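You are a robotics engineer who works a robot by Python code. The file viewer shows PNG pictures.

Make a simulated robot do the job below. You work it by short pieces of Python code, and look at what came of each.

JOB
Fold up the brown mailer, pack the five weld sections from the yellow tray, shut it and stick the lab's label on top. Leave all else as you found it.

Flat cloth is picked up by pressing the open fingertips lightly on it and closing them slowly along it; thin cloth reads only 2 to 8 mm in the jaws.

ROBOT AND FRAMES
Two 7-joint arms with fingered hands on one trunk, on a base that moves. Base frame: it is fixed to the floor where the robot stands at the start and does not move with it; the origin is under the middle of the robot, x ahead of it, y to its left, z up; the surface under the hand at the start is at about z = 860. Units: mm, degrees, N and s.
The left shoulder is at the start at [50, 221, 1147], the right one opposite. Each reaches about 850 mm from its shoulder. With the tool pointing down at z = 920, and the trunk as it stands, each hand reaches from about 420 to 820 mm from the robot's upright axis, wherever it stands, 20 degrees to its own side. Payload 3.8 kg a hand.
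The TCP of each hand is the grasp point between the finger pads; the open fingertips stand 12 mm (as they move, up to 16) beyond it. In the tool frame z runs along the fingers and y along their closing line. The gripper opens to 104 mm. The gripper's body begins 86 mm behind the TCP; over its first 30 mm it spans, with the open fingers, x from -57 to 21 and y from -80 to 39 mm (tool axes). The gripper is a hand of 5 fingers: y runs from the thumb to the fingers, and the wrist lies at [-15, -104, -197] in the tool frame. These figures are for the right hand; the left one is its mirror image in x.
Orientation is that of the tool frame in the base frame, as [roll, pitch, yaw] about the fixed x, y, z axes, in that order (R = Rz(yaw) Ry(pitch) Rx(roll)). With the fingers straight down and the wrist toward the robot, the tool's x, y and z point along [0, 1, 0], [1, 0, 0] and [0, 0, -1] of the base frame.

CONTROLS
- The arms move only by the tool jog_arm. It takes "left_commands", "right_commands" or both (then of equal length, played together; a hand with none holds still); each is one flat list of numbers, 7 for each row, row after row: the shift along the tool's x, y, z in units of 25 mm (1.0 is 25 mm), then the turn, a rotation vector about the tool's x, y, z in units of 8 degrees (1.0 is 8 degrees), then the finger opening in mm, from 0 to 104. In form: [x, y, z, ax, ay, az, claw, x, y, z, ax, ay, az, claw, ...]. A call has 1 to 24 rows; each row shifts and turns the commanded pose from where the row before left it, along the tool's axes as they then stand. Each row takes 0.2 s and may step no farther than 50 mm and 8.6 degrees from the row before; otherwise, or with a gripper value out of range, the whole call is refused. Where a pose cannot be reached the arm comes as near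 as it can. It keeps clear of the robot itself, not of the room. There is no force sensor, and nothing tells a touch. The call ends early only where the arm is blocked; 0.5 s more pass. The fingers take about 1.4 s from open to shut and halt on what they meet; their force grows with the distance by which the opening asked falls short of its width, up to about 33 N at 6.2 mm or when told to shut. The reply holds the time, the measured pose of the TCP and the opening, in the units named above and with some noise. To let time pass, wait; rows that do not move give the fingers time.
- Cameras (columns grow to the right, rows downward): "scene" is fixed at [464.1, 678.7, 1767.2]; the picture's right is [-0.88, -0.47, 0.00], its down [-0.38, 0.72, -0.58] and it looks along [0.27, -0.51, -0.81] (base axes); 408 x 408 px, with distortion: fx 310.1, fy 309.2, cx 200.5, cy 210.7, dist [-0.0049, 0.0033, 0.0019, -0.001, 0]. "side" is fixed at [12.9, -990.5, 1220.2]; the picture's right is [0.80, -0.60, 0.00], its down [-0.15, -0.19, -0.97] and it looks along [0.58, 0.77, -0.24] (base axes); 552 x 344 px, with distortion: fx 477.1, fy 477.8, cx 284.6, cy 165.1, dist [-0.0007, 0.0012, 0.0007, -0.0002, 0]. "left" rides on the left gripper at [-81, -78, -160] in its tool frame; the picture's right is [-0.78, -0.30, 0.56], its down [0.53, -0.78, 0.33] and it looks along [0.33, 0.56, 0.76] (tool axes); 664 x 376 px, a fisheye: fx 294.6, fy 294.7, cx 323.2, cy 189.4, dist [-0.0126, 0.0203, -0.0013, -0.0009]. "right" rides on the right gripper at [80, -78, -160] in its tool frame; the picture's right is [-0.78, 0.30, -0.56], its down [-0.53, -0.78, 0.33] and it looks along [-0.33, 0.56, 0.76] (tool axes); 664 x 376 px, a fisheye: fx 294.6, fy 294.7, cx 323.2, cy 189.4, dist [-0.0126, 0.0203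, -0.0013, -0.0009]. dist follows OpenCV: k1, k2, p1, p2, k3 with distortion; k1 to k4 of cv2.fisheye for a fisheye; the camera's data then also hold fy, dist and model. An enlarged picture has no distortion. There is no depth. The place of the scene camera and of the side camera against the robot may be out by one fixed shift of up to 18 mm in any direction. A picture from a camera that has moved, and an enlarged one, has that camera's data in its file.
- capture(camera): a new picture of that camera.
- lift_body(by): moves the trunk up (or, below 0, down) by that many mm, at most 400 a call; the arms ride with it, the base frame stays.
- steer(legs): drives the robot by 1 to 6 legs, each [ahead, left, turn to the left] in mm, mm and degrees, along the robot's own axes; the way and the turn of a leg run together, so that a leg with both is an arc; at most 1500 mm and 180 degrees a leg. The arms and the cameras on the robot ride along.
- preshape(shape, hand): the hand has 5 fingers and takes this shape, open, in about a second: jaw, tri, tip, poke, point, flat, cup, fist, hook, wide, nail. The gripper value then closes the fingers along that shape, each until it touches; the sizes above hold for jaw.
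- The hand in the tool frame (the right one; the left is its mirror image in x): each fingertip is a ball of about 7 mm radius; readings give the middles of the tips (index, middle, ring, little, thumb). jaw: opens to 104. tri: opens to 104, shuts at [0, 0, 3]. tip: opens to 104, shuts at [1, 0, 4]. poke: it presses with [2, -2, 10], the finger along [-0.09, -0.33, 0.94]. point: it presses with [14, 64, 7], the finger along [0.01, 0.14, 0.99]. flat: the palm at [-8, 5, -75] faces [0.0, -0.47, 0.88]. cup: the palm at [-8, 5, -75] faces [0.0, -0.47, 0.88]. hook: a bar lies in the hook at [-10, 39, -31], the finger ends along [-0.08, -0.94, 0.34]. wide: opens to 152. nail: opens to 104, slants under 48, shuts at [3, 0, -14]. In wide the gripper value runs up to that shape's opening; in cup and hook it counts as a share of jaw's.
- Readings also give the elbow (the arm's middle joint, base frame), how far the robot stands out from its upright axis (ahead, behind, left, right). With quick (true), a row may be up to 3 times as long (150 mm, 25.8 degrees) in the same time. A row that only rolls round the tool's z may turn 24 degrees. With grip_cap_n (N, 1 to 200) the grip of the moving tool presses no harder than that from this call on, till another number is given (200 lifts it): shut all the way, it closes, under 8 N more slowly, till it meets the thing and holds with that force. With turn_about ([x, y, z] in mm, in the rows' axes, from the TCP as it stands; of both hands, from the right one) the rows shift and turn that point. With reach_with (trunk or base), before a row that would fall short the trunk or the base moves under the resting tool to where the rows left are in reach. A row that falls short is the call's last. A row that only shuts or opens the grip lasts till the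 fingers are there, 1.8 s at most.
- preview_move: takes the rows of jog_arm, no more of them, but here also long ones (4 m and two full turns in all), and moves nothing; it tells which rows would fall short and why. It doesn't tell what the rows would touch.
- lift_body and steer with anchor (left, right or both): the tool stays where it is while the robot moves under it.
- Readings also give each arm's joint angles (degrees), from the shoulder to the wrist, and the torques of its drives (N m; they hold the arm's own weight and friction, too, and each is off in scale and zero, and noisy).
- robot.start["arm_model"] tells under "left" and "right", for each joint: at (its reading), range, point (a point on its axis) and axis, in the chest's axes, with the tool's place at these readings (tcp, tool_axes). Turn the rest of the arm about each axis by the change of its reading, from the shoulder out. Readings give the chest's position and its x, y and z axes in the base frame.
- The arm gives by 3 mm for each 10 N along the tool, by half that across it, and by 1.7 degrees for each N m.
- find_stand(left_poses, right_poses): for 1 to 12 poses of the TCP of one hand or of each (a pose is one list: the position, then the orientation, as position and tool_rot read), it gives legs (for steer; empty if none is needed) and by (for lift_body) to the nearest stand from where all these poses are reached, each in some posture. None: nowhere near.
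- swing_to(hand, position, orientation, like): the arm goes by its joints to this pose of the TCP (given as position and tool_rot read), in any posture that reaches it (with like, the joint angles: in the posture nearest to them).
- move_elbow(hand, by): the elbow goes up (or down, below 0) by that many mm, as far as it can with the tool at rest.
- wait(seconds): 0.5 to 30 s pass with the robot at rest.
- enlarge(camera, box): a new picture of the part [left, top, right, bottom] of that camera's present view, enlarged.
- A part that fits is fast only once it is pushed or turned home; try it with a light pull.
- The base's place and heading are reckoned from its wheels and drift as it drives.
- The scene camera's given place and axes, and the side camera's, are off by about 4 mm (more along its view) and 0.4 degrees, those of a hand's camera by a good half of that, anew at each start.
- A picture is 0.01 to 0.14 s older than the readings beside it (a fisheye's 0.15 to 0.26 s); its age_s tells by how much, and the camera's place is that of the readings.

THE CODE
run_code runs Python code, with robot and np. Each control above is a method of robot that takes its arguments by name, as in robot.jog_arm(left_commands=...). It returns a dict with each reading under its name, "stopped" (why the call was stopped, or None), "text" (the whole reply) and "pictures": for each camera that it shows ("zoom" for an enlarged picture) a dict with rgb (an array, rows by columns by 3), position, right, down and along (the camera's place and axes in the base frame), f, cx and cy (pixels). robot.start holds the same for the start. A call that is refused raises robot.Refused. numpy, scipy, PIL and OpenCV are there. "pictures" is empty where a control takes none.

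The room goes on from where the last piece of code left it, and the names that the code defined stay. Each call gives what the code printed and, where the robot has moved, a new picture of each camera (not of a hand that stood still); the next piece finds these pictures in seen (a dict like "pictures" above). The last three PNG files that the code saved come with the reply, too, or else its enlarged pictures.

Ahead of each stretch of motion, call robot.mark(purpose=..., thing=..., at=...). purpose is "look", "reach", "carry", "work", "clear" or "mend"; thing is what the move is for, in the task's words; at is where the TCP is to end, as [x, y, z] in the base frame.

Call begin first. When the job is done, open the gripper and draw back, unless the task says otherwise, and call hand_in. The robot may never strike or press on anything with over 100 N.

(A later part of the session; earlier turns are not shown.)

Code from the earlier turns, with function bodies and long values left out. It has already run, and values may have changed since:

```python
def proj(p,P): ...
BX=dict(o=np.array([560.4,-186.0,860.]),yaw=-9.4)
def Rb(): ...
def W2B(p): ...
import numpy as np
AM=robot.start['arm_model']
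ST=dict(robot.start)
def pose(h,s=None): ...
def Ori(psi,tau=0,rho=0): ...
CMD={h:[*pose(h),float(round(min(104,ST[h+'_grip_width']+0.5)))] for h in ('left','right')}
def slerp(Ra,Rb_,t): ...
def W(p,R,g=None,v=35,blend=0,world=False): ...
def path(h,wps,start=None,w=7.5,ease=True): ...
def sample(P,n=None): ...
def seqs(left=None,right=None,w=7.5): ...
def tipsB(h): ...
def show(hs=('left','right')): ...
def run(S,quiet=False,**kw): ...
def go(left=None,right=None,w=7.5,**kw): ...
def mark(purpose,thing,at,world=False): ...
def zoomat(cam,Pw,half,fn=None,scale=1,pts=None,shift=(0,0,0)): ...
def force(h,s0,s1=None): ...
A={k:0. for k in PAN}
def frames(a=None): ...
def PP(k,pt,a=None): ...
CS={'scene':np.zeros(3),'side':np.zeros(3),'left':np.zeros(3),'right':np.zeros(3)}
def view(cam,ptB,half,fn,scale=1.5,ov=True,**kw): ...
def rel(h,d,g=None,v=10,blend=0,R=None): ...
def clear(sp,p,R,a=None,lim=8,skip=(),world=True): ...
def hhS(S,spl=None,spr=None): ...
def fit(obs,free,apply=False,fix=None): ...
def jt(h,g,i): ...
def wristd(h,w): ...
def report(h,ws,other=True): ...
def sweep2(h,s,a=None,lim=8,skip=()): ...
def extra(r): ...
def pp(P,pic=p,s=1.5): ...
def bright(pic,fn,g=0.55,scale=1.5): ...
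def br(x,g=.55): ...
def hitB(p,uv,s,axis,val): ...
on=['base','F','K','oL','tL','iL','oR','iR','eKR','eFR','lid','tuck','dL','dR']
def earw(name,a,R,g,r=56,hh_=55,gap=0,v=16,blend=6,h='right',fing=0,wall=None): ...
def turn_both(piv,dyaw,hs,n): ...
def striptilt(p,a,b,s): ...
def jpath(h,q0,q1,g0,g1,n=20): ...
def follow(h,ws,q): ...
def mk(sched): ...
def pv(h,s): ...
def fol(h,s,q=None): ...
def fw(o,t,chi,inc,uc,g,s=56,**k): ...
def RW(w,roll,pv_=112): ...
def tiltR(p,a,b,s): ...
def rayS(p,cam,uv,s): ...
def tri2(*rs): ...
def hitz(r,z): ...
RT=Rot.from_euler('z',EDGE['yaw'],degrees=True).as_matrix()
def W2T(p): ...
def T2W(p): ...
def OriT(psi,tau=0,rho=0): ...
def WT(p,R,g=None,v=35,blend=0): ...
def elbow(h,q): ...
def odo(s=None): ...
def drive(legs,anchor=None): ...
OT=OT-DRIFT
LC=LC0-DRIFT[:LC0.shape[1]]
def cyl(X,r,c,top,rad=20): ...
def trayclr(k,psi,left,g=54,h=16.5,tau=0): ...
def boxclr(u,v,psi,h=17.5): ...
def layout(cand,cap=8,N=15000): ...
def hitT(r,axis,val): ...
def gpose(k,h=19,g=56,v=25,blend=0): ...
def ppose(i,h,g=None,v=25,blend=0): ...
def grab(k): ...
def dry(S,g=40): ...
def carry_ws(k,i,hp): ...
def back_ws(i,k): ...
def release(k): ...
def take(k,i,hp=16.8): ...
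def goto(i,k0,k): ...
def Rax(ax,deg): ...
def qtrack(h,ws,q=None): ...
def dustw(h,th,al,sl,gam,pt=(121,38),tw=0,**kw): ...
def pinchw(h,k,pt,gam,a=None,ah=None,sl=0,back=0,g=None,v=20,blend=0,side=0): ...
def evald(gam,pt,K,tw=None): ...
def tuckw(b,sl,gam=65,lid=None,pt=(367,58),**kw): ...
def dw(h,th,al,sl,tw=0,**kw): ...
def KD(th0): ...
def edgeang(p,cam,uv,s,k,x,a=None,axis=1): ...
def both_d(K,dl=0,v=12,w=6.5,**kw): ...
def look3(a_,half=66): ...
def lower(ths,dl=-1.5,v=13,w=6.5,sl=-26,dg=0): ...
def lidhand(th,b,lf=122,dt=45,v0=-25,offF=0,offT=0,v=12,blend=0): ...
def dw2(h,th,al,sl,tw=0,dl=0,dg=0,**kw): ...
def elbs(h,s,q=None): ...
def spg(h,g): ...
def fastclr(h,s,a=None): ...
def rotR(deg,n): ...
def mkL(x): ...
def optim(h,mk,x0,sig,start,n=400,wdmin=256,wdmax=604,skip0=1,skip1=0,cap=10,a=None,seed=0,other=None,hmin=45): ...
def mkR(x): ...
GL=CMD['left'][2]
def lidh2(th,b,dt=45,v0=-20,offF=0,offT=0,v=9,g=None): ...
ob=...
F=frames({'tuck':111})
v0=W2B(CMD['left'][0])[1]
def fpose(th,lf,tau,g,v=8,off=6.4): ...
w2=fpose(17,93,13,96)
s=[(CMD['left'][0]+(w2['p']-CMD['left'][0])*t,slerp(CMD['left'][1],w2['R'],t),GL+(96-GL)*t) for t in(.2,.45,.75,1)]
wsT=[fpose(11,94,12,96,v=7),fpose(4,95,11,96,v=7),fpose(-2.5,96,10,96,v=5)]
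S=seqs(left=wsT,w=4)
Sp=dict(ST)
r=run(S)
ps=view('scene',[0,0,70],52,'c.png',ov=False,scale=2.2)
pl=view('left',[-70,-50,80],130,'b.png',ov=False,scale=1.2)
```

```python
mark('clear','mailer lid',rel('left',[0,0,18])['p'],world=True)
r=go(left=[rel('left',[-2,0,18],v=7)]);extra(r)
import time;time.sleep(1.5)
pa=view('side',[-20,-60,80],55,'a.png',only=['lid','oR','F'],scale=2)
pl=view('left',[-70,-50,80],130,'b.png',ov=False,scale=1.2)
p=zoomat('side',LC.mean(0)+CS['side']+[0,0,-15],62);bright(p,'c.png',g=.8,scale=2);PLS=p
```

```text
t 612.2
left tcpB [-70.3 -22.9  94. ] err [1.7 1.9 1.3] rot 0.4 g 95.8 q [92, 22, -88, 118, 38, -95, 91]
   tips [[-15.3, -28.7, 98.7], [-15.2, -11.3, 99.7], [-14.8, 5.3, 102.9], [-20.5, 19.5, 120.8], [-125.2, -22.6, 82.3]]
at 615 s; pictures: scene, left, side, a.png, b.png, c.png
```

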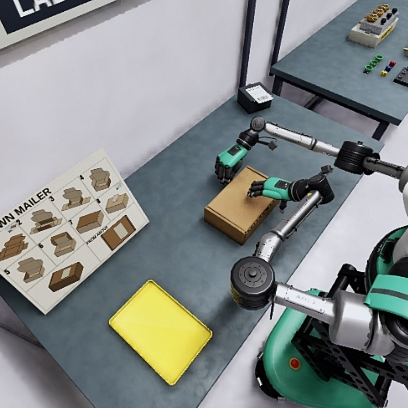

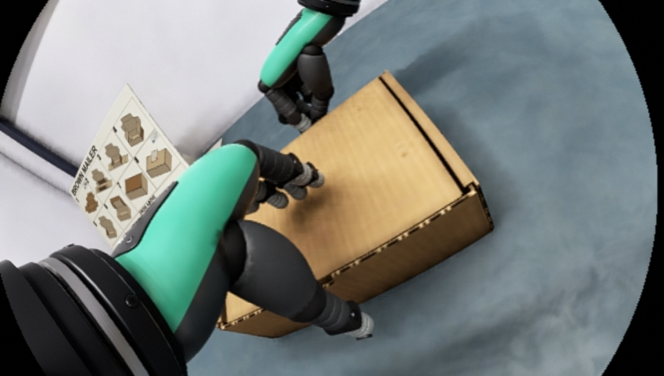

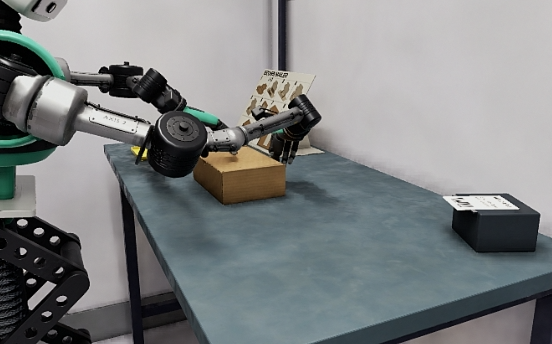

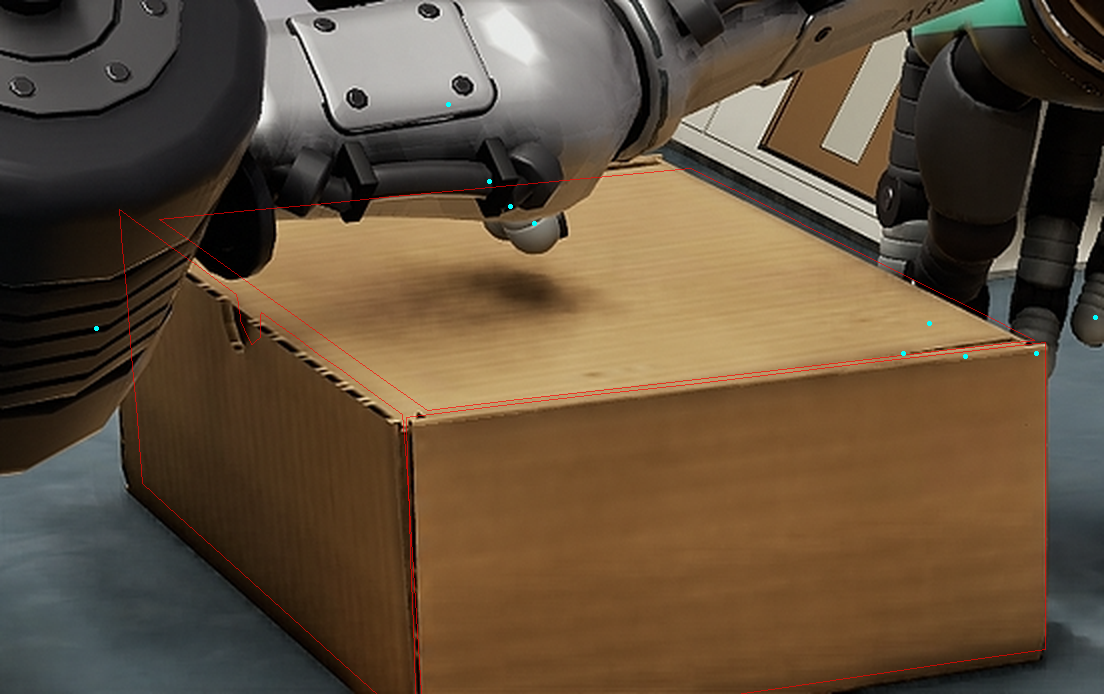

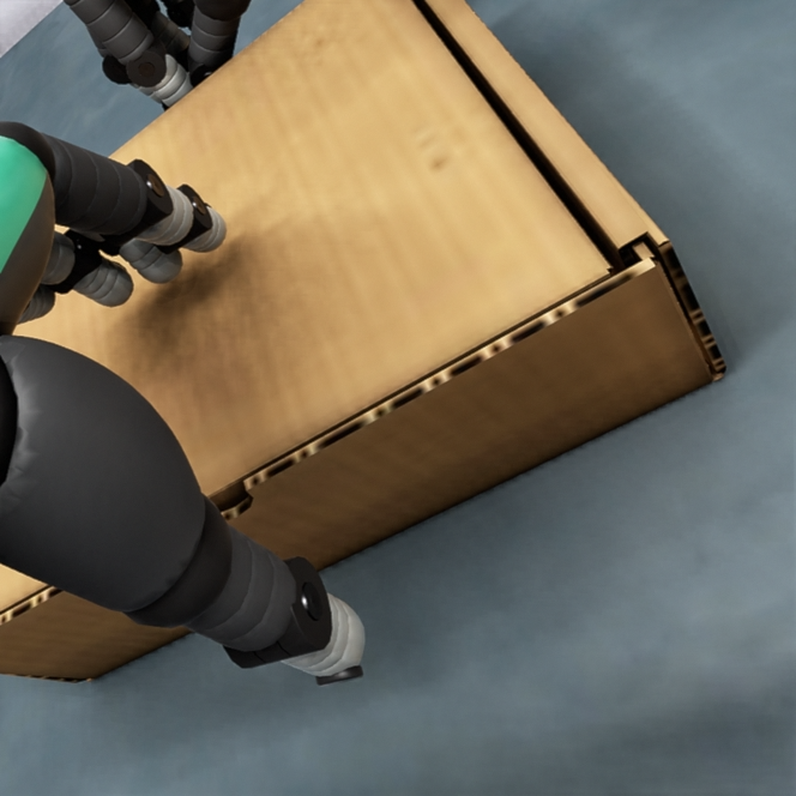

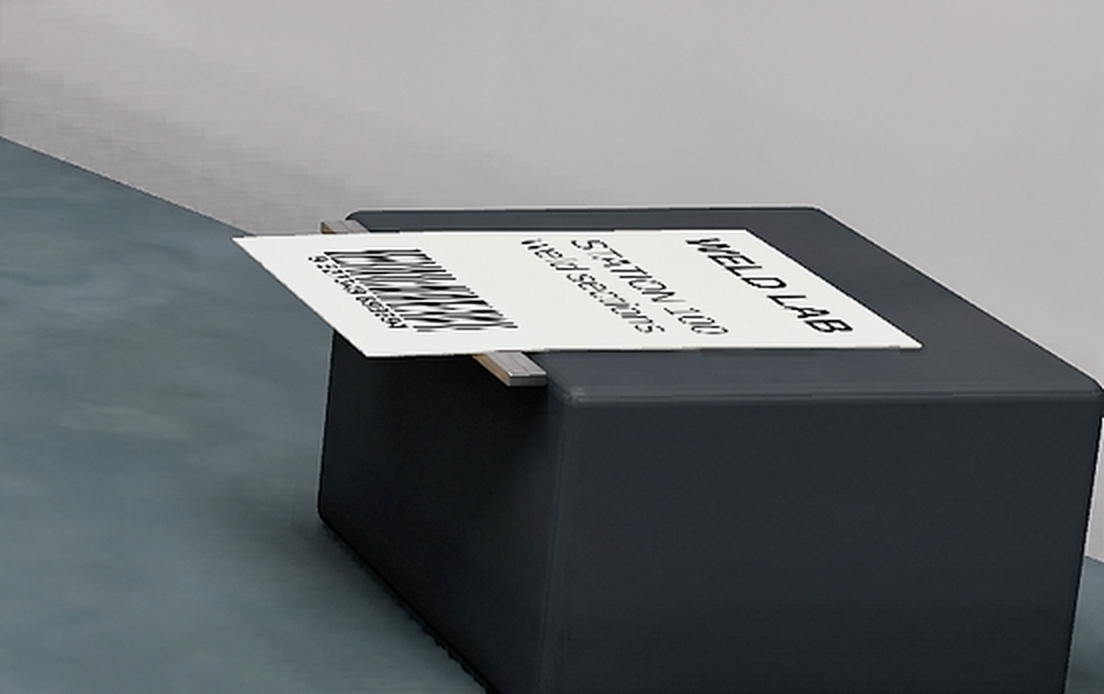

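```python
import inspect
show()
print(ST.keys())
for k in ['chest','robot x','left_position','right_position']:
    print(k, ST.get(k))
from PIL import Image
for c in ['scene','side']:
    p=robot.capture(camera=c)['pictures'][c]
    im=Image.fromarray(p['rgb']);im=im.resize((im.width*2,im.height*2),Image.LANCZOS);im.save(f'/tmp/{c}_now.png')
print(Ori(0,0,0).round(2),Ori(0,60,0).round(2),Ori(0,0,30).round(2))
print(Rb(), RT, OT)
print(CS)
```

```text
left tcpB [-70.3 -22.9  94. ] err [1.7 1.9 1.3] rot 0.4 g 95.8 q [92, 22, -88, 118, 38, -95, 91]
   tips [[-15.3, -28.7, 98.7], [-15.2, -11.3, 99.7], [-14.8, 5.3, 102.9], [-20.5, 19.5, 120.8], [-125.2, -22.6, 82.3]]
right tcpB [ 94.6 -27.1  54.8] err [ 2.7  2.3 -2.2] rot 0.3 g 0.0 q [73, 18, -46, 50, 96, -75, -53]
   tips [[87.3, -23.1, 53.0], [104.5, -24.9, 50.6], [122.1, -30.9, 50.8], [137.3, -35.3, 60.1], [97.1, -18.2, 59.0]]
dict_keys(['stopped', 'text', 't', 'left_position', 'left_tool_rot', 'left_grip_width', 'left_shape', 'left_fingertips', 'left_joint angles', 'left_joint torques', 'left_elbow', 'right_position', 'right_tool_rot', 'right_grip_width', 'right_shape', 'right_fingertips', 'right_joint angles', 'right_joint torques', 'right_elbow', 'trunk travel left (down, up)', 'robot x, y, heading', 'stands out', 'chest position', 'chest axes', 'pictures', 'arm_model', "left joints allow a turn about the tool's z of", "right joints allow a turn about the tool's z of"])
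chest None
robot x None
left_position [550.7, 18.1, 954.0]
right_position [711.7, -18.1, 914.8]
[[ 0.  1.  0.]
 [ 1.  0.  0.]
 [ 0.  0. -1.]] [[ 0.    0.5   0.87]
 [ 1.    0.    0.  ]
 [ 0.    0.87 -0.5 ]] [[ 0.    1.    0.  ]
 [ 0.87  0.    0.5 ]
 [ 0.5   0.   -0.87]]
[[ 0.98087293  0.19464916  0.        ]
 [-0.19464916  0.98087293 -0.        ]
 [-0.          0.          1.        ]] [[ 0.97922281  0.2027873   0.        ]
 [-0.2027873   0.97922281 -0.        ]
 [-0.          0.          1.        ]] [ 314.59616311 -155.24889153  860.        ]
{'scene': array([10.84516651,  6.04208123,  0.        ]), 'side': array([ 7.96067182, 11.20377861,  2.7       ]), 'left': array([0., 0., 0.]), 'right': array([0., 0., 0.])}
at 617 s; pictures: scene_now.png, side_now.png
```

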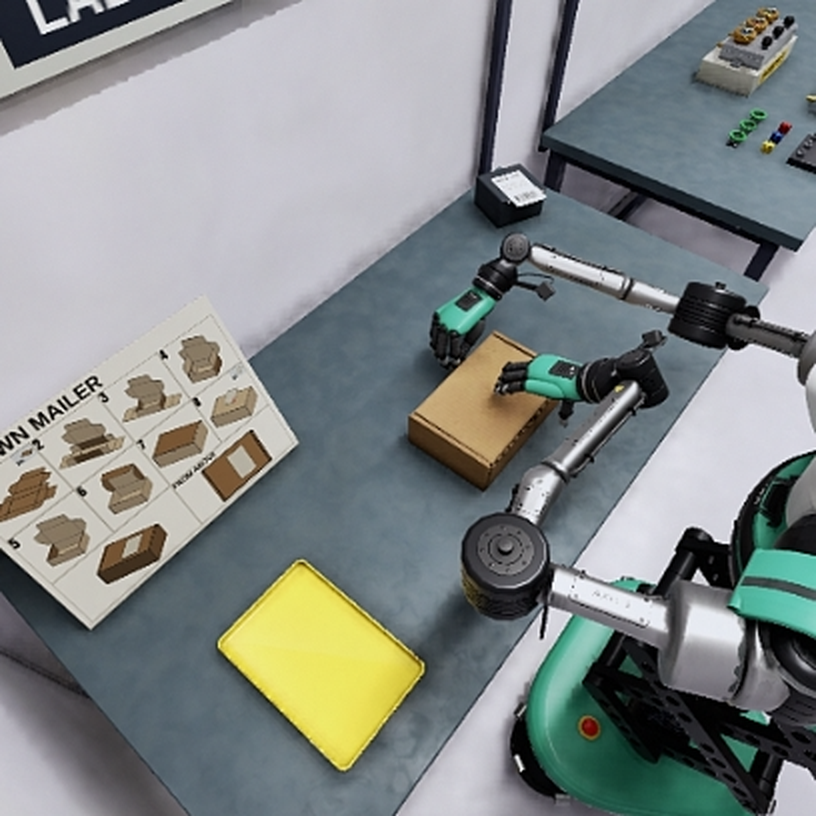

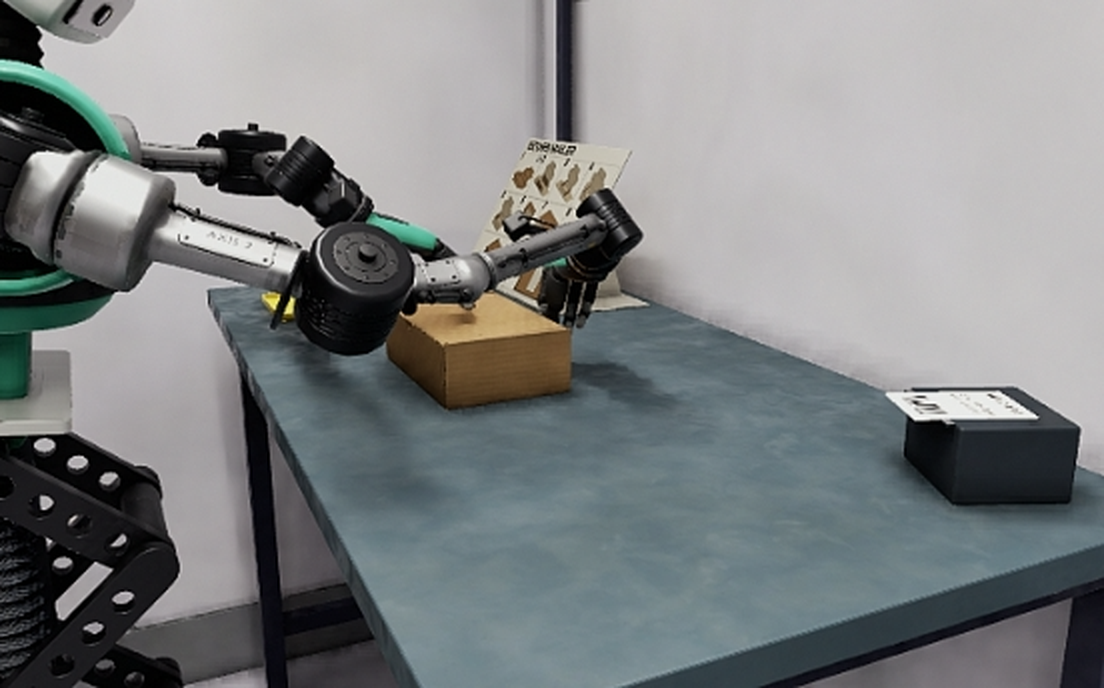

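```python
def sv(cam,box,fn,s=1.5):
    p=robot.enlarge(camera=cam,box=box)['pictures']['zoom']
    im=Image.fromarray(p['rgb']);im=im.resize((int(im.width*s),int(im.height*s)),Image.LANCZOS);im.save(fn);return p
pc=sv('scene',[30,180,150,300],'/tmp/a.png',2)
pd1=sv('scene',[228,68,288,128],'/tmp/b.png',2)
pd2=sv('side',[430,180,550,260],'/tmp/c.png',1.8)
print(pd1['rgb'].shape,pd2['rgb'].shape)
```

```text
(408, 408, 3) (347, 552, 3)
at 620 s; pictures: a.png, b.png, c.png
```

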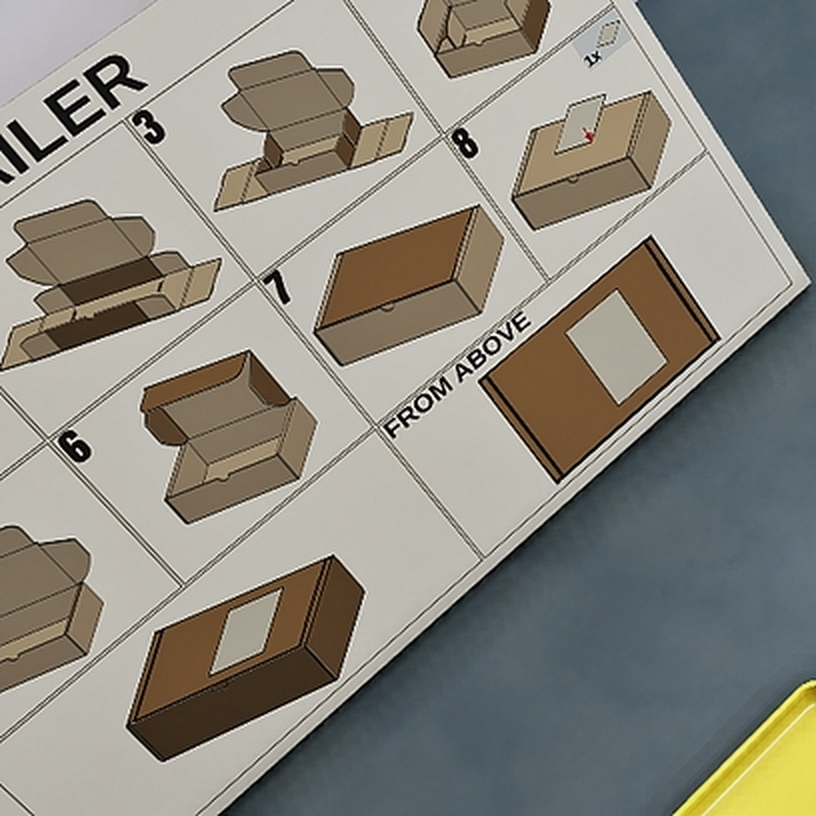

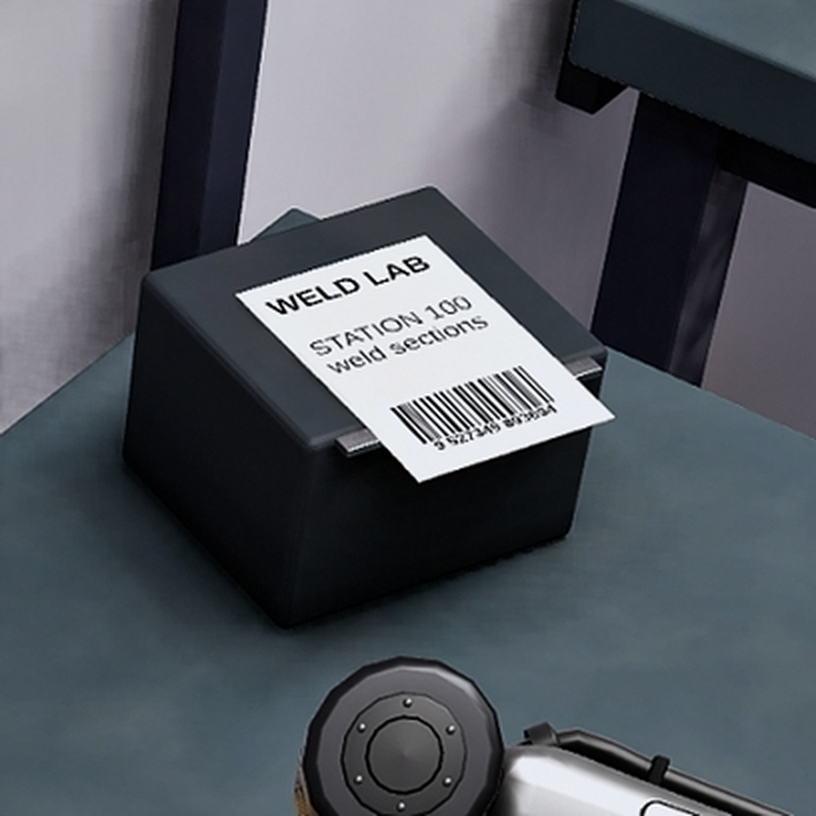

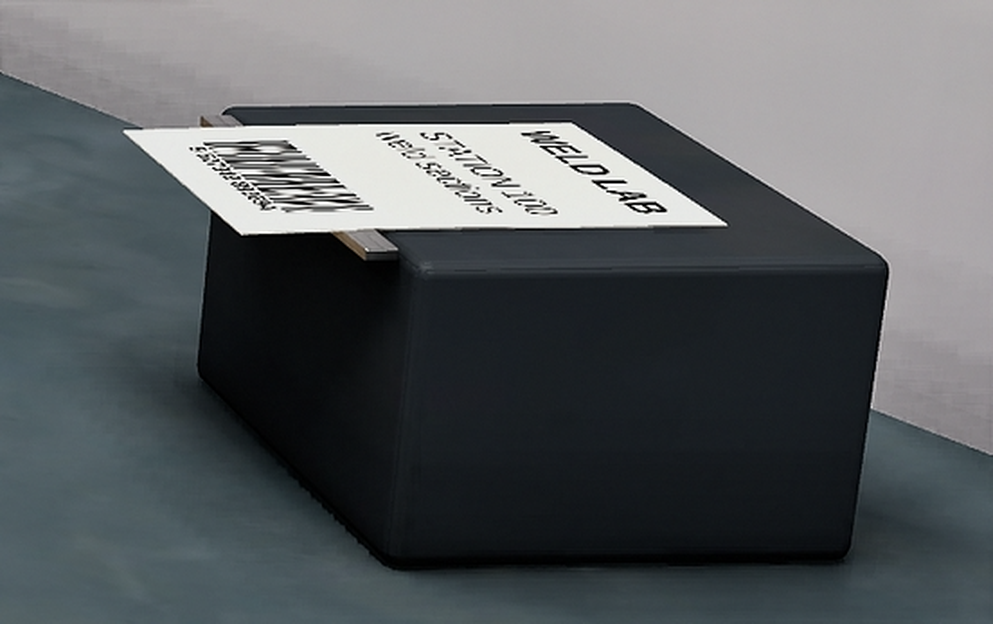

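```python
import cv2
p=robot.enlarge(camera='scene',box=[90,205,145,260])['pictures']['zoom']
im=Image.fromarray(p['rgb']).resize((816,816),Image.LANCZOS);im.save('/tmp/a.png')
```

```text
at 622 s; pictures: a.png
```

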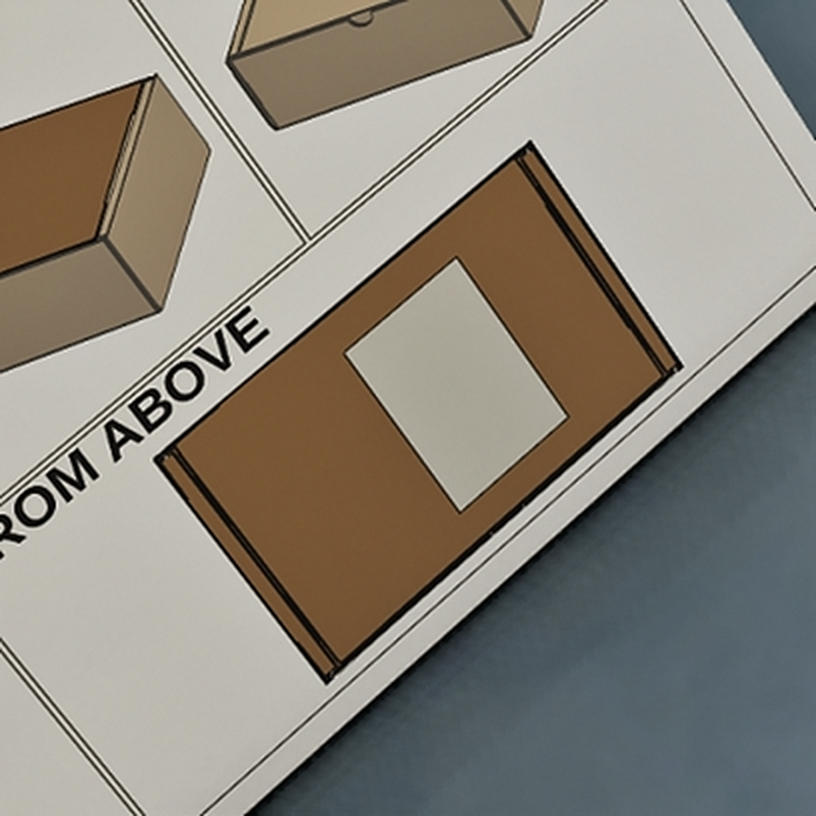

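```python
src=np.float32([[156,459],[531,142],[682,368],[328,684]])  # back-left, back-right, front-right, front-left
dst=np.float32([[83,124],[83,-124],[-83,-124],[-83,124]])
H=cv2.getPerspectiveTransform(src,dst)
lab=np.float32([[[344,353],[457,257],[569,417],[461,513]]])
o=cv2.perspectiveTransform(lab,H)[0];print(o.round(1),o.mean(0))
```

```text
[[ 59.6  18.3]
 [ 59.4 -57.6]
 [-58.7 -58.2]
 [-58.8  17.6]] [  0.36317444 -19.980106  ]
at 622 s; pictures: none, as the robot has not moved
```

```python
print(ST['chest position'],ST['chest axes'],ST['trunk travel left (down, up)'],ST['stands out'],ST['right_elbow'],ST['left_elbow'])
print([r for r in AM['right']['range']])
E=(LC[0]+LC[1])/2;F=(LC[2]+LC[3])/2;dl=F-E;print(E,np.linalg.norm(dl),np.degrees(np.arctan2(dl[1],dl[0])))
dl[2]=0;dl/=np.linalg.norm(dl);hdW=np.degrees(np.arctan2(dl[1],dl[0]));hdB=hdW-BX['yaw']
print('E box',W2B(E),'E table',W2T(E),hdB)
q0=np.array(ST['right_joint angles'],float)
for tau in (50,55,60,65,70):
    w=W(E+11*dl,Rb()@Ori(hdB,tau,0),40,world=True)
    s=sample(path('right',[W([111,-40,62],Ori(76,15,10)),W([118,-107,83],Ori(70,15,8)),W([100,-300,120],Ori(20,35,0)),W(E-70*dl+[0,0,10],Rb()@Ori(hdB,tau,0),40,world=True),w]))
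    f=fol('right',s);print(tau,wristd('right',w),f[-1],max(x[7] for x in f),elbs('right',s)[-1],W2T(w['p']+w['R']@[-15,-104,-197.]).round())
```

```text
[110.4, 139.6, 1153.7] [[0.974, -0.1784, -0.1393], [0.1801, 0.9836, 0.0], [0.137, -0.0251, 0.9902]] [-226.0, 230.0] [704.0, 333.0, 358.0, 370.0] [358.3, -202.5, 1048.0] [482.3, 381.1, 1116.0]
[[-66.0, 170.0], [-23.0, 147.0], [-147.0, 147.0], [2.0, 144.0], [-164.0, 164.0], [-115.0, 115.0], [-172.0, 172.0]]
[ 751.16657098 -516.30638798  936.27639991] 113.30637336448444 -35.05743427345356
E box [ 230.32598351 -508.04597954   76.27639991] E table [ 500.717575   -265.02480423   76.27639991] -23.833205130541778
50 590 [52, 26, 1, 49, -22, -11, 39, 0] 0 [-9, -97, 120] [ 305. -197.  123.]
55 593 [52, 19, 15, 47, -30, -2, 33, 0] 0 [-2, -70, 111] [ 302. -196.  104.]
60 597 [53, 15, 24, 44, -29, 7, 22, 0] 0 [3, -55, 110] [ 301. -195.   85.]
65 604 [54, 14, 27, 39, -23, 16, 13, 0] 0 [6, -51, 113] [ 301. -195.   65.]
70 613 [57, 16, 27, 31, -17, 26, 7, 0] 0 [13, -61, 127] [ 302. -196.   46.]
at 622 s; pictures: none, as the robot has not moved
```

```python
RL=Rb()@Ori(hdB,60,0)
ws=[W([108,-40,62],Ori(76,15,10),0,v=20,blend=1),W([116,-110,88],Ori(68,16,8),0,v=40,blend=1),W([120,-290,125],Ori(22,35,0),30,v=45,blend=1),W(E-50*dl+[0,0,1],RL,40,v=40,world=True)]
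try:
    S=seqs(right=ws)
except Exception as e: print(e)
print(type(S), {k:len(v) for k,v in S.items()} if isinstance(S,dict) else len(S))
s=S['right']
for a,f,e in zip(s,fol('right',s),elbs('right',s)):
    print(W2B(a[0]).round(),round(a[2]),f,e,wristd('right',{'p':a[0],'R':a[1]}))
print(pv('right',s[:24]))
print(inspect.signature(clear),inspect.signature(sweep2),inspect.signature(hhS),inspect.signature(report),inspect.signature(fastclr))
```

```text
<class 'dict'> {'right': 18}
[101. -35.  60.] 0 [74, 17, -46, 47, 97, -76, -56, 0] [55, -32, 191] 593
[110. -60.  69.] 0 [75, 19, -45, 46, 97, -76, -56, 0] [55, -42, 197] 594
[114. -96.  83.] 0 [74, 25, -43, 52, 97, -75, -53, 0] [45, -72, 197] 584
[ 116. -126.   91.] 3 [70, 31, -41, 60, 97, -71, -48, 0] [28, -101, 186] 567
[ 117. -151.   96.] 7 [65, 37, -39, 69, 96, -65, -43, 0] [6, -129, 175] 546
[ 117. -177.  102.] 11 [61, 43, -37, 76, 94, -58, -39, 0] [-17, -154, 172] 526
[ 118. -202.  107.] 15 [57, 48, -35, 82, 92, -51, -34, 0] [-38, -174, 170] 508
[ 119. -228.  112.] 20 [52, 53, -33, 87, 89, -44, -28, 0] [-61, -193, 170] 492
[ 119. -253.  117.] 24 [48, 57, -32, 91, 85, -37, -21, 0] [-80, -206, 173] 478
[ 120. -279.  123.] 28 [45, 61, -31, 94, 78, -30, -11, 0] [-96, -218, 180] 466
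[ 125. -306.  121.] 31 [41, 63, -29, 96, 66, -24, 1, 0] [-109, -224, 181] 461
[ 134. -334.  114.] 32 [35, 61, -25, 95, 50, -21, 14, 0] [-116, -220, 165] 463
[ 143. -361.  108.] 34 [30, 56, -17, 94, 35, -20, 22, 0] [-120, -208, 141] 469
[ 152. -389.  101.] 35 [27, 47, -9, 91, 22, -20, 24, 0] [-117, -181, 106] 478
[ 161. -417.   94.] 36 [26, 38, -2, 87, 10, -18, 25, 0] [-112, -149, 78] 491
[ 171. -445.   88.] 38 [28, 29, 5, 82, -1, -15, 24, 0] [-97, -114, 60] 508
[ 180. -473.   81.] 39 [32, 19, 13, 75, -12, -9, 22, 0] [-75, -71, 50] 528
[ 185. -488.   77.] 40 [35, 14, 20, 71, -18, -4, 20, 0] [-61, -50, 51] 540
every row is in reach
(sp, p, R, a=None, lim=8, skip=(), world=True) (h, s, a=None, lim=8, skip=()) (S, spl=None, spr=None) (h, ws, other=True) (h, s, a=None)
at 624 s; pictures: scene, side
```

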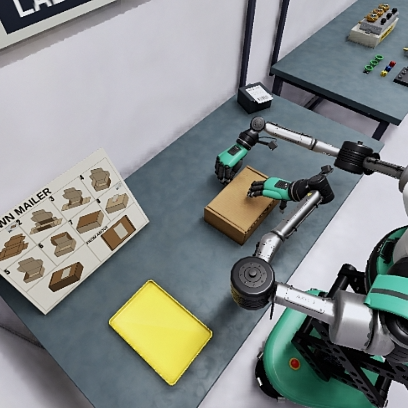

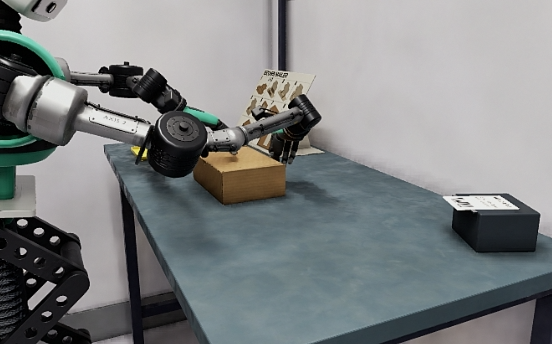

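```python
def tryp(ws,h='right',pr=True):
    S=seqs(**{h:ws});s=S[h]
    if pr:
        for a,f,e in zip(s,fol(h,s),elbs(h,s)):
            print(W2B(a[0]).round(),round(a[2]),f,e,wristd(h,{'p':a[0],'R':a[1]}))
    return S
ws=[W([108,-40,62],Ori(76,15,10),0,v=20,blend=1),W([122,-110,90],Ori(68,17,8),0,v=40,blend=1),W([205,-270,135],Ori(28,38,0),28,v=45,blend=1),W([212,-400,125],Ori(-2,50,0),38,v=45,blend=1),W(E-40*dl+[0,0,2],RL,40,v=35,world=True)]
S=tryp(ws)
print(pv('right',S['right'][:24]))
```

```text
[101. -35.  60.] 0 [74, 17, -46, 47, 97, -76, -56, 0] [55, -32, 191] 593
[112. -59.  70.] 0 [75, 19, -45, 45, 97, -76, -57, 0] [55, -42, 197] 595
[119. -95.  84.] 0 [74, 24, -43, 50, 97, -75, -54, 0] [47, -67, 196] 588
[ 129. -124.   94.] 3 [72, 29, -41, 54, 97, -72, -52, 0] [35, -92, 192] 579
[ 142. -149.  101.] 7 [69, 33, -39, 59, 97, -66, -50, 0] [22, -111, 185] 570
[ 155. -174.  108.] 11 [67, 36, -37, 62, 96, -60, -47, 0] [12, -125, 182] 562
[ 168. -199.  115.] 16 [64, 38, -35, 65, 95, -54, -45, 0] [1, -134, 174] 556
[ 181. -224.  122.] 20 [62, 41, -33, 67, 93, -47, -43, 0] [-10, -148, 173] 551
[ 194. -249.  129.] 24 [60, 42, -32, 68, 92, -41, -40, 0] [-16, -152, 168] 548
[ 205. -274.  135.] 28 [58, 44, -31, 69, 89, -34, -36, 0] [-26, -160, 166] 545
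[ 207. -304.  132.] 31 [55, 47, -31, 72, 83, -27, -28, 0] [-40, -172, 164] 536
[ 208. -333.  130.] 33 [52, 49, -31, 74, 72, -20, -16, 0] [-51, -179, 160] 531
[ 210. -363.  128.] 35 [48, 48, -26, 75, 54, -17, -1, 0] [-58, -178, 149] 528
[ 212. -392.  126.] 37 [43, 42, -16, 75, 37, -17, 8, 0] [-60, -159, 123] 529
[ 208. -421.  115.] 38 [38, 35, -5, 75, 22, -16, 11, 0] [-66, -135, 95] 529
[ 202. -449.  100.] 39 [36, 26, 5, 73, 9, -12, 11, 0] [-64, -100, 72] 534
[ 197. -476.   86.] 40 [36, 18, 15, 70, -1, -7, 9, 0] [-59, -67, 59] 542
[ 194. -492.   78.] 40 [38, 13, 21, 68, -6, -3, 7, 0] [-49, -45, 58] 549
every row is in reach
at 626 s; pictures: scene, side
```

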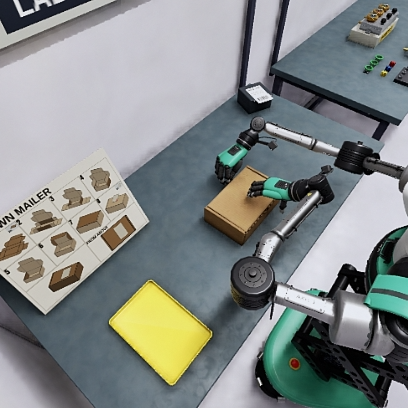

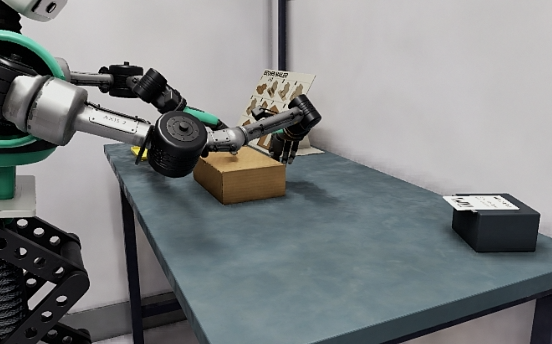

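```python
from PIL import ImageDraw
for c,fn in (('scene','/tmp/a.png'),('side','/tmp/b.png')):
    p=seen[c];im=Image.fromarray(p['rgb']).resize((p['rgb'].shape[1]*2,p['rgb'].shape[0]*2),Image.LANCZOS);d=ImageDraw.Draw(im)
    pts=np.array([T2W([0,v,0]) for v in range(-400,901,50)])+CS[c]
    for u in proj(p,pts): x,y=(u+.5)*2;d.ellipse([x-2,y-2,x+2,y+2],fill='red')
    for u in proj(p,LC+CS[c]): x,y=(u+.5)*2;d.ellipse([x-2,y-2,x+2,y+2],fill='lime')
    for u in proj(p,np.array([ST['right_elbow'],ST['left_elbow']])+CS[c]): x,y=(u+.5)*2;d.ellipse([x-3,y-3,x+3,y+3],fill='cyan')
    im.save(fn)
```

```text
at 626 s; pictures: a.png, b.png
```

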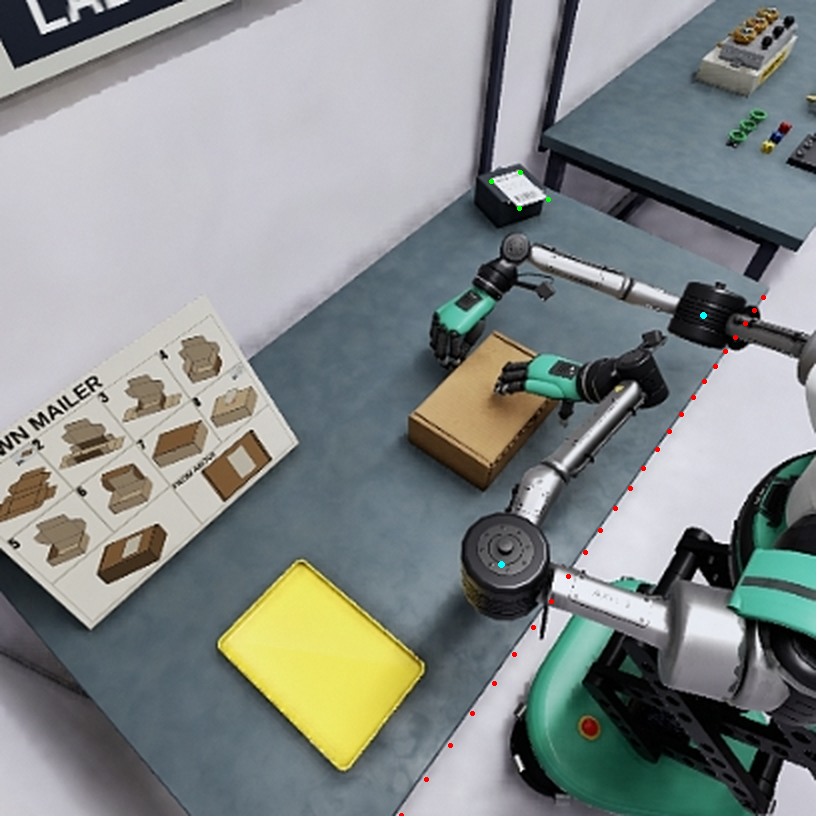

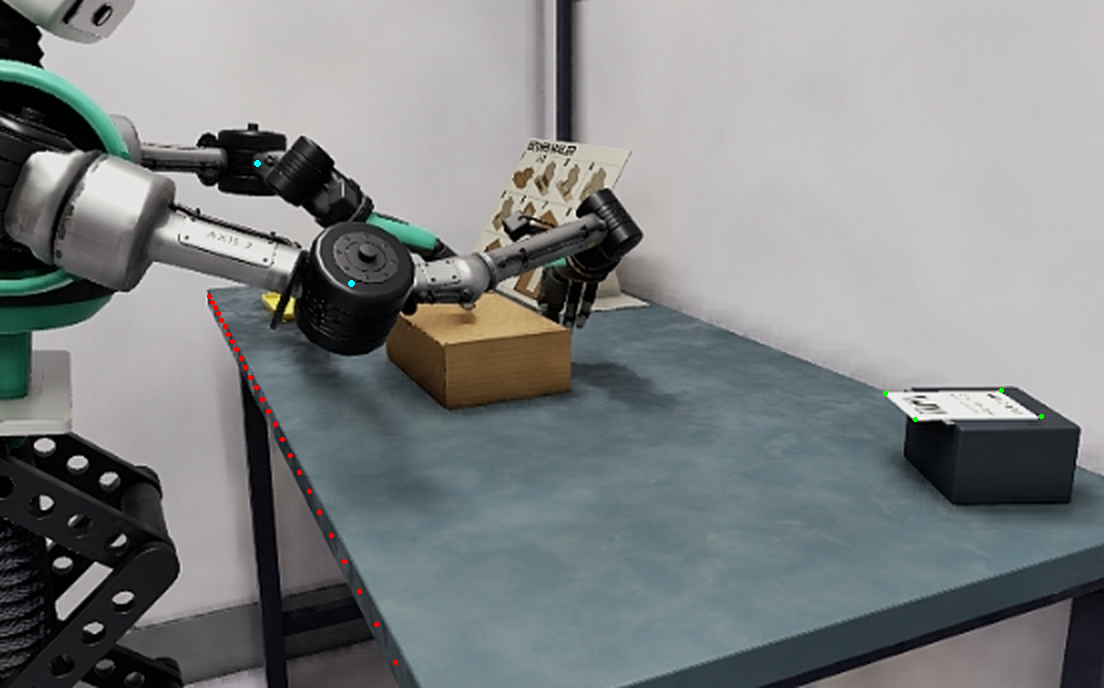

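```python
mark('reach',"the lab's label",E+11*dl,world=True)
r=run(S)
print(W2T(ST['right_elbow']).round(), ST['right_fingertips'])
```

```text
t 630.4
right tcpB [ 197.4 -489.5   79.5] err [3.7 2.4 1.2] rot 0.2 g 40.4 q [39, 13, 21, 67, -4, -3, 4]
   tips [[215.8, -491.5, 101.2], [207.7, -506.2, 100.0], [200.1, -520.9, 102.6], [184.3, -529.2, 110.8], [187.1, -485.4, 55.0]]
[-45. -43.  60.] [[5.5, 27.6, 4.4], [-11.2, 25.8, 3.7], [-27.7, 27.5, 1.5], [-41.7, 29.0, -12.2], [-0.4, -26.7, 2.7]]
at 630 s; pictures: scene, right, side
```

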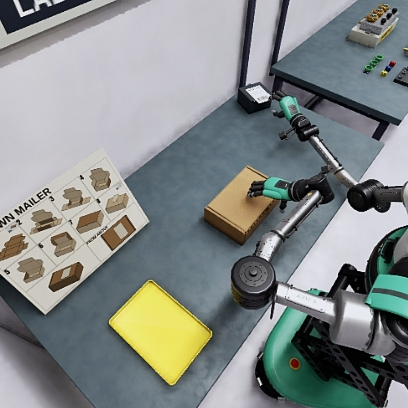

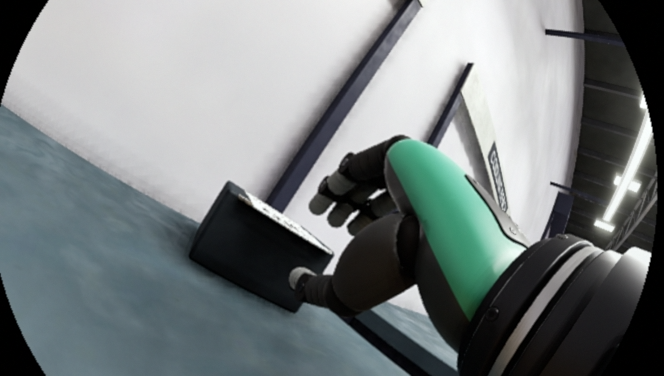

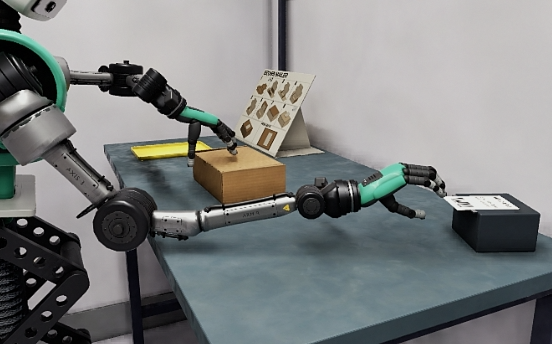

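```python
def tipsW(h):
    p,R=pose(h) if callable(pose) else None
    return np.array([p+R@np.array(t) for t in ST[h+'_fingertips']])
tw=tipsW('right');print(tw.round(1))
def zz(cam,Pw,half,fn,s,pts=None,pts2=None):
    p0=seen[cam] if cam in seen else robot.capture(camera=cam)['pictures'][cam]
    c=proj(p0,np.array(Pw)+CS[cam])[0]
    hx,hy=(half,half) if np.isscalar(half) else half
    p=robot.enlarge(camera=cam,box=[int(c[0]-hx),int(c[1]-hy),int(c[0]+hx),int(c[1]+hy)])['pictures']['zoom']
    im=Image.fromarray(p['rgb']);im=im.resize((int(im.width*s),int(im.height*s)),Image.LANCZOS);d=ImageDraw.Draw(im)
    for P,col in ((pts,'red'),(pts2,'cyan')):
        if P is not None:
            for u in proj(p,np.array(P)+CS[cam]): x,y=(u+.5)*s;d.ellipse([x-2,y-2,x+2,y+2],fill=col)
    im.save(fn);return p
zr=zz('right',E,(80,70),'/tmp/a.png',1.5,LC,tw)
zs=zz('side',E-10*dl,(60,40),'/tmp/b.png',2,LC,tw)
zc=zz('scene',E,28,'/tmp/c.png',2,LC,tw)
```

```text
[[ 740.1 -497.3  961.2]
 [ 729.3 -510.1  960. ]
 [ 719.  -523.   962.6]
 [ 701.9 -528.1  970.8]
 [ 713.2 -485.7  915. ]]
at 630 s; pictures: a.png, b.png, c.png
```

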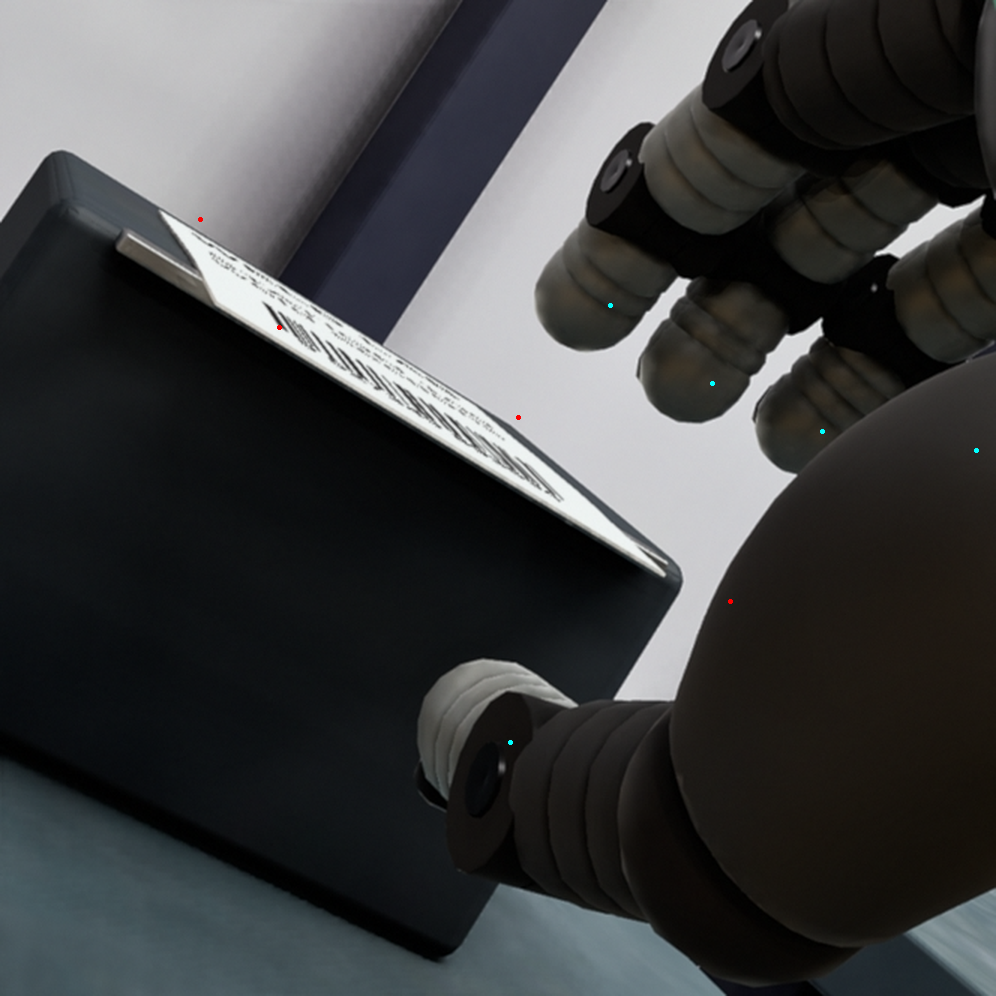

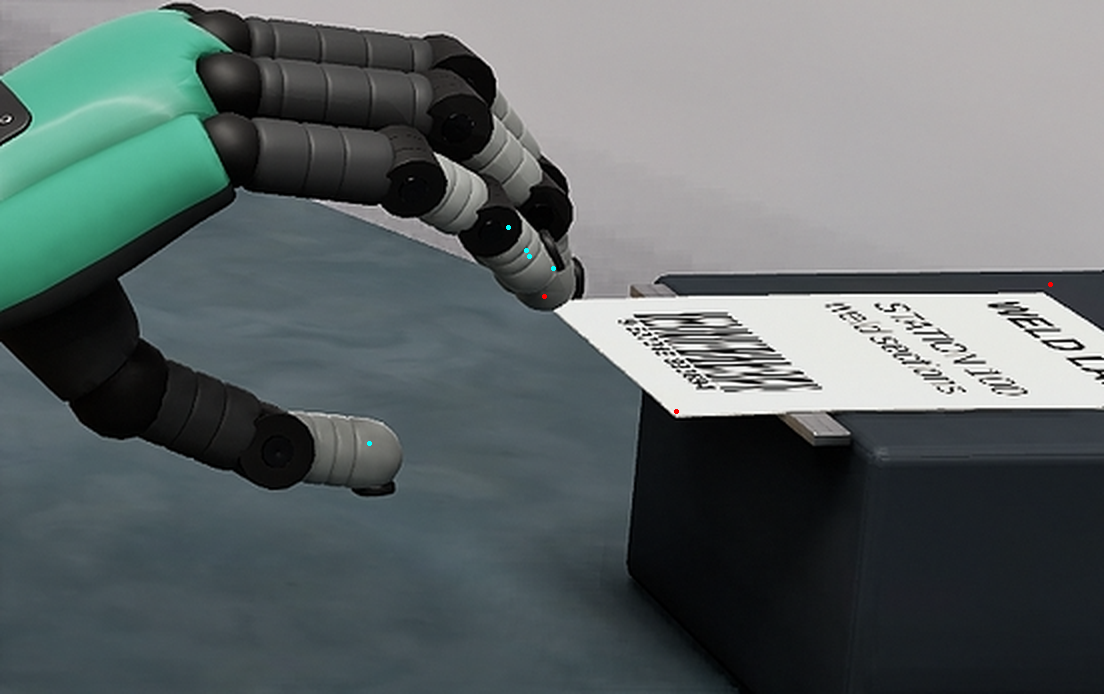

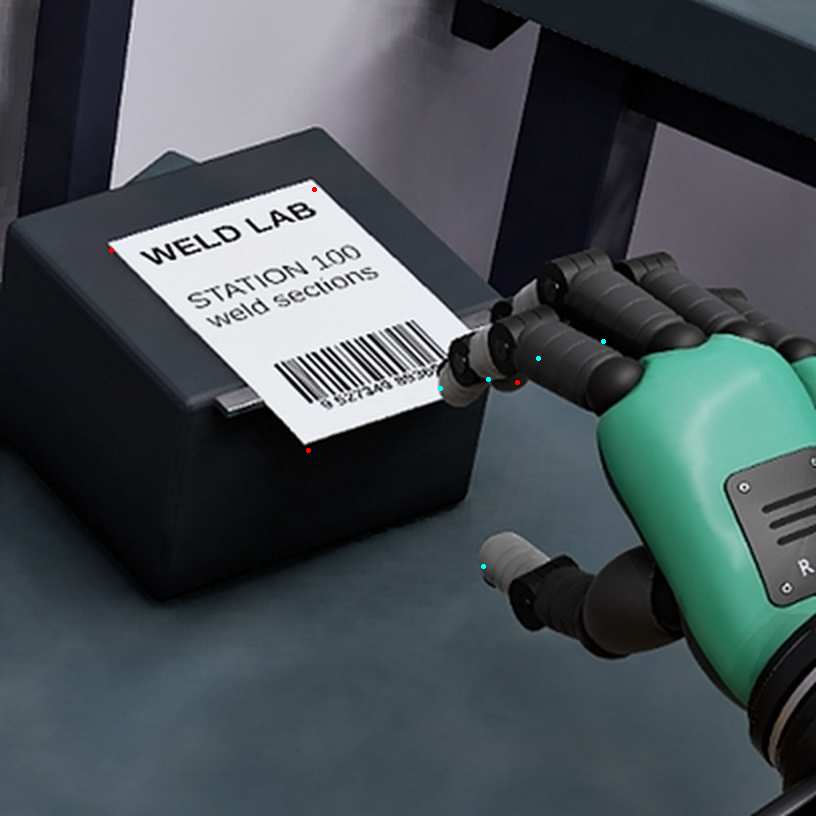

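```python
nl=np.array([-dl[1],dl[0],0]);ML=np.array([dl,nl,[0,0,1]])
th,e=tri2(rayS(zs,'side',(372,448),2),rayS(zc,'scene',(502,553),2));print('thumb',th.round(1),e,'minus reading',(ML@(th-tw[4])).round(1))
c0,e=tri2(rayS(zs,'side',(555,304),2),rayS(zc,'scene',(303,444),2));print('NL',c0.round(1),e,(ML@(c0-LC[0])).round(1))
c3,e=tri2(rayS(zs,'side',(1046,293),2),rayS(zc,'scene',(109,243),2));print('FL',c3.round(1),e,(ML@(c3-LC[3])).round(1))
c1=hitz(rayS(zs,'side',(676,417),2),c0[2]);print('NR',c1.round(1),np.linalg.norm(c1-c0))
off=th-tw[4]
print('edge centre in hand-reading frame',(ML@((c0+c1)/2-off-E)).round(1))
# right cam: fit label pose (shift only) after calibrating rotation with fingertips
from scipy.optimize import least_squares
def px(P,dc): return (proj(zr,np.array(P)+dc)+.5)*1.5
r0=least_squares(lambda x:(px(tw[[0,1,4]],np.array(zr['right'])*x[0]+np.array(zr['down'])*x[1])-np.array([[585,300],[695,367],[480,725]])).ravel(),[0,0]);print(r0.x,r0.fun.round(1))
dc=np.array(zr['right'])*r0.x[0]+np.array(zr['down'])*r0.x[1]
Lm=np.array([E+38*nl,E-38*nl,E+38*nl+118*dl])
obs=np.array([[216,305],[665,576],[160,210]])
def res(x):
    Rz=Rax([0,0,1],x[3]) if False else np.array([[np.cos(np.radians(x[3])),-np.sin(np.radians(x[3])),0],[np.sin(np.radians(x[3])),np.cos(np.radians(x[3])),0],[0,0,1]])
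    return (px((Lm-E)@Rz.T+E+ML.T@x[:3],dc)-obs).ravel()
r1=least_squares(res,[0,0,0,0]);print(r1.x.round(1),r1.fun.round(1))
```

```text
thumb [ 709.1 -490.3  916.9] [1.0, 1.0] minus reading [-0.7 -6.1  1.9]
NL [ 775.6 -487.   935.3] [1.0, 1.0] [ 3.  -0.3 -1. ]
FL [ 866.7 -550.8  937.6] [2.2, 2.2] [ 0.6  0.  -0.3]
NR [ 728.5 -548.   935.3] 77.0034326789652
edge centre in hand-reading frame [ 2.1  5.6 -2.8]
[-2.92222511 -1.55048571] [ 2.2 -7.  -5.9  4.   3.1  2.6]
[ 5.3  4.4 -1.7 -0.6] [ 0.6 -1.3  0.7 -0.8 -1.9  3. ]
at 630 s; pictures: none, as the robot has not moved
```

```python
Pg=E+13.5*dl+1.3*nl;Pg[2]=935.1
w=W(Pg,RL,26,v=15,world=True);print(wristd('right',w))
S=seqs(right=[w]);s=S['right'];print(len(s),pv('right',s))
S['right']=s+[(s[-1][0],s[-1][1],26),(s[-1][0],s[-1][1],0),(s[-1][0],s[-1][1],0)]
mark('reach',"the lab's label",Pg,world=True)
r=run(S,grip_cap_n=20)
tw=tipsW('right');print((ML@(tw-E).T).T.round(1),W2T(ST['right_elbow']).round())
```

```text
600
5 every row is in reach
t 633.4
right tcpB [ 245.6 -509.9   79.5] err [2.4 2.4 4.4] rot 0.4 g 0.0 q [54, 17, 19, 41, -5, 8, 3]
   tips [[254.0, -506.2, 83.2], [248.1, -523.1, 83.9], [237.0, -536.6, 84.9], [220.4, -544.3, 87.9], [245.6, -509.8, 75.0]]
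[[ 20.9  11.2   6.9]
 [ 22.4  -6.6   7.7]
 [ 17.6 -23.4   8.6]
 [  5.6 -37.2  11.6]
 [ 14.7   4.6  -1.3]] [  6. -62. 117.]
at 633 s; pictures: scene, right, side
```

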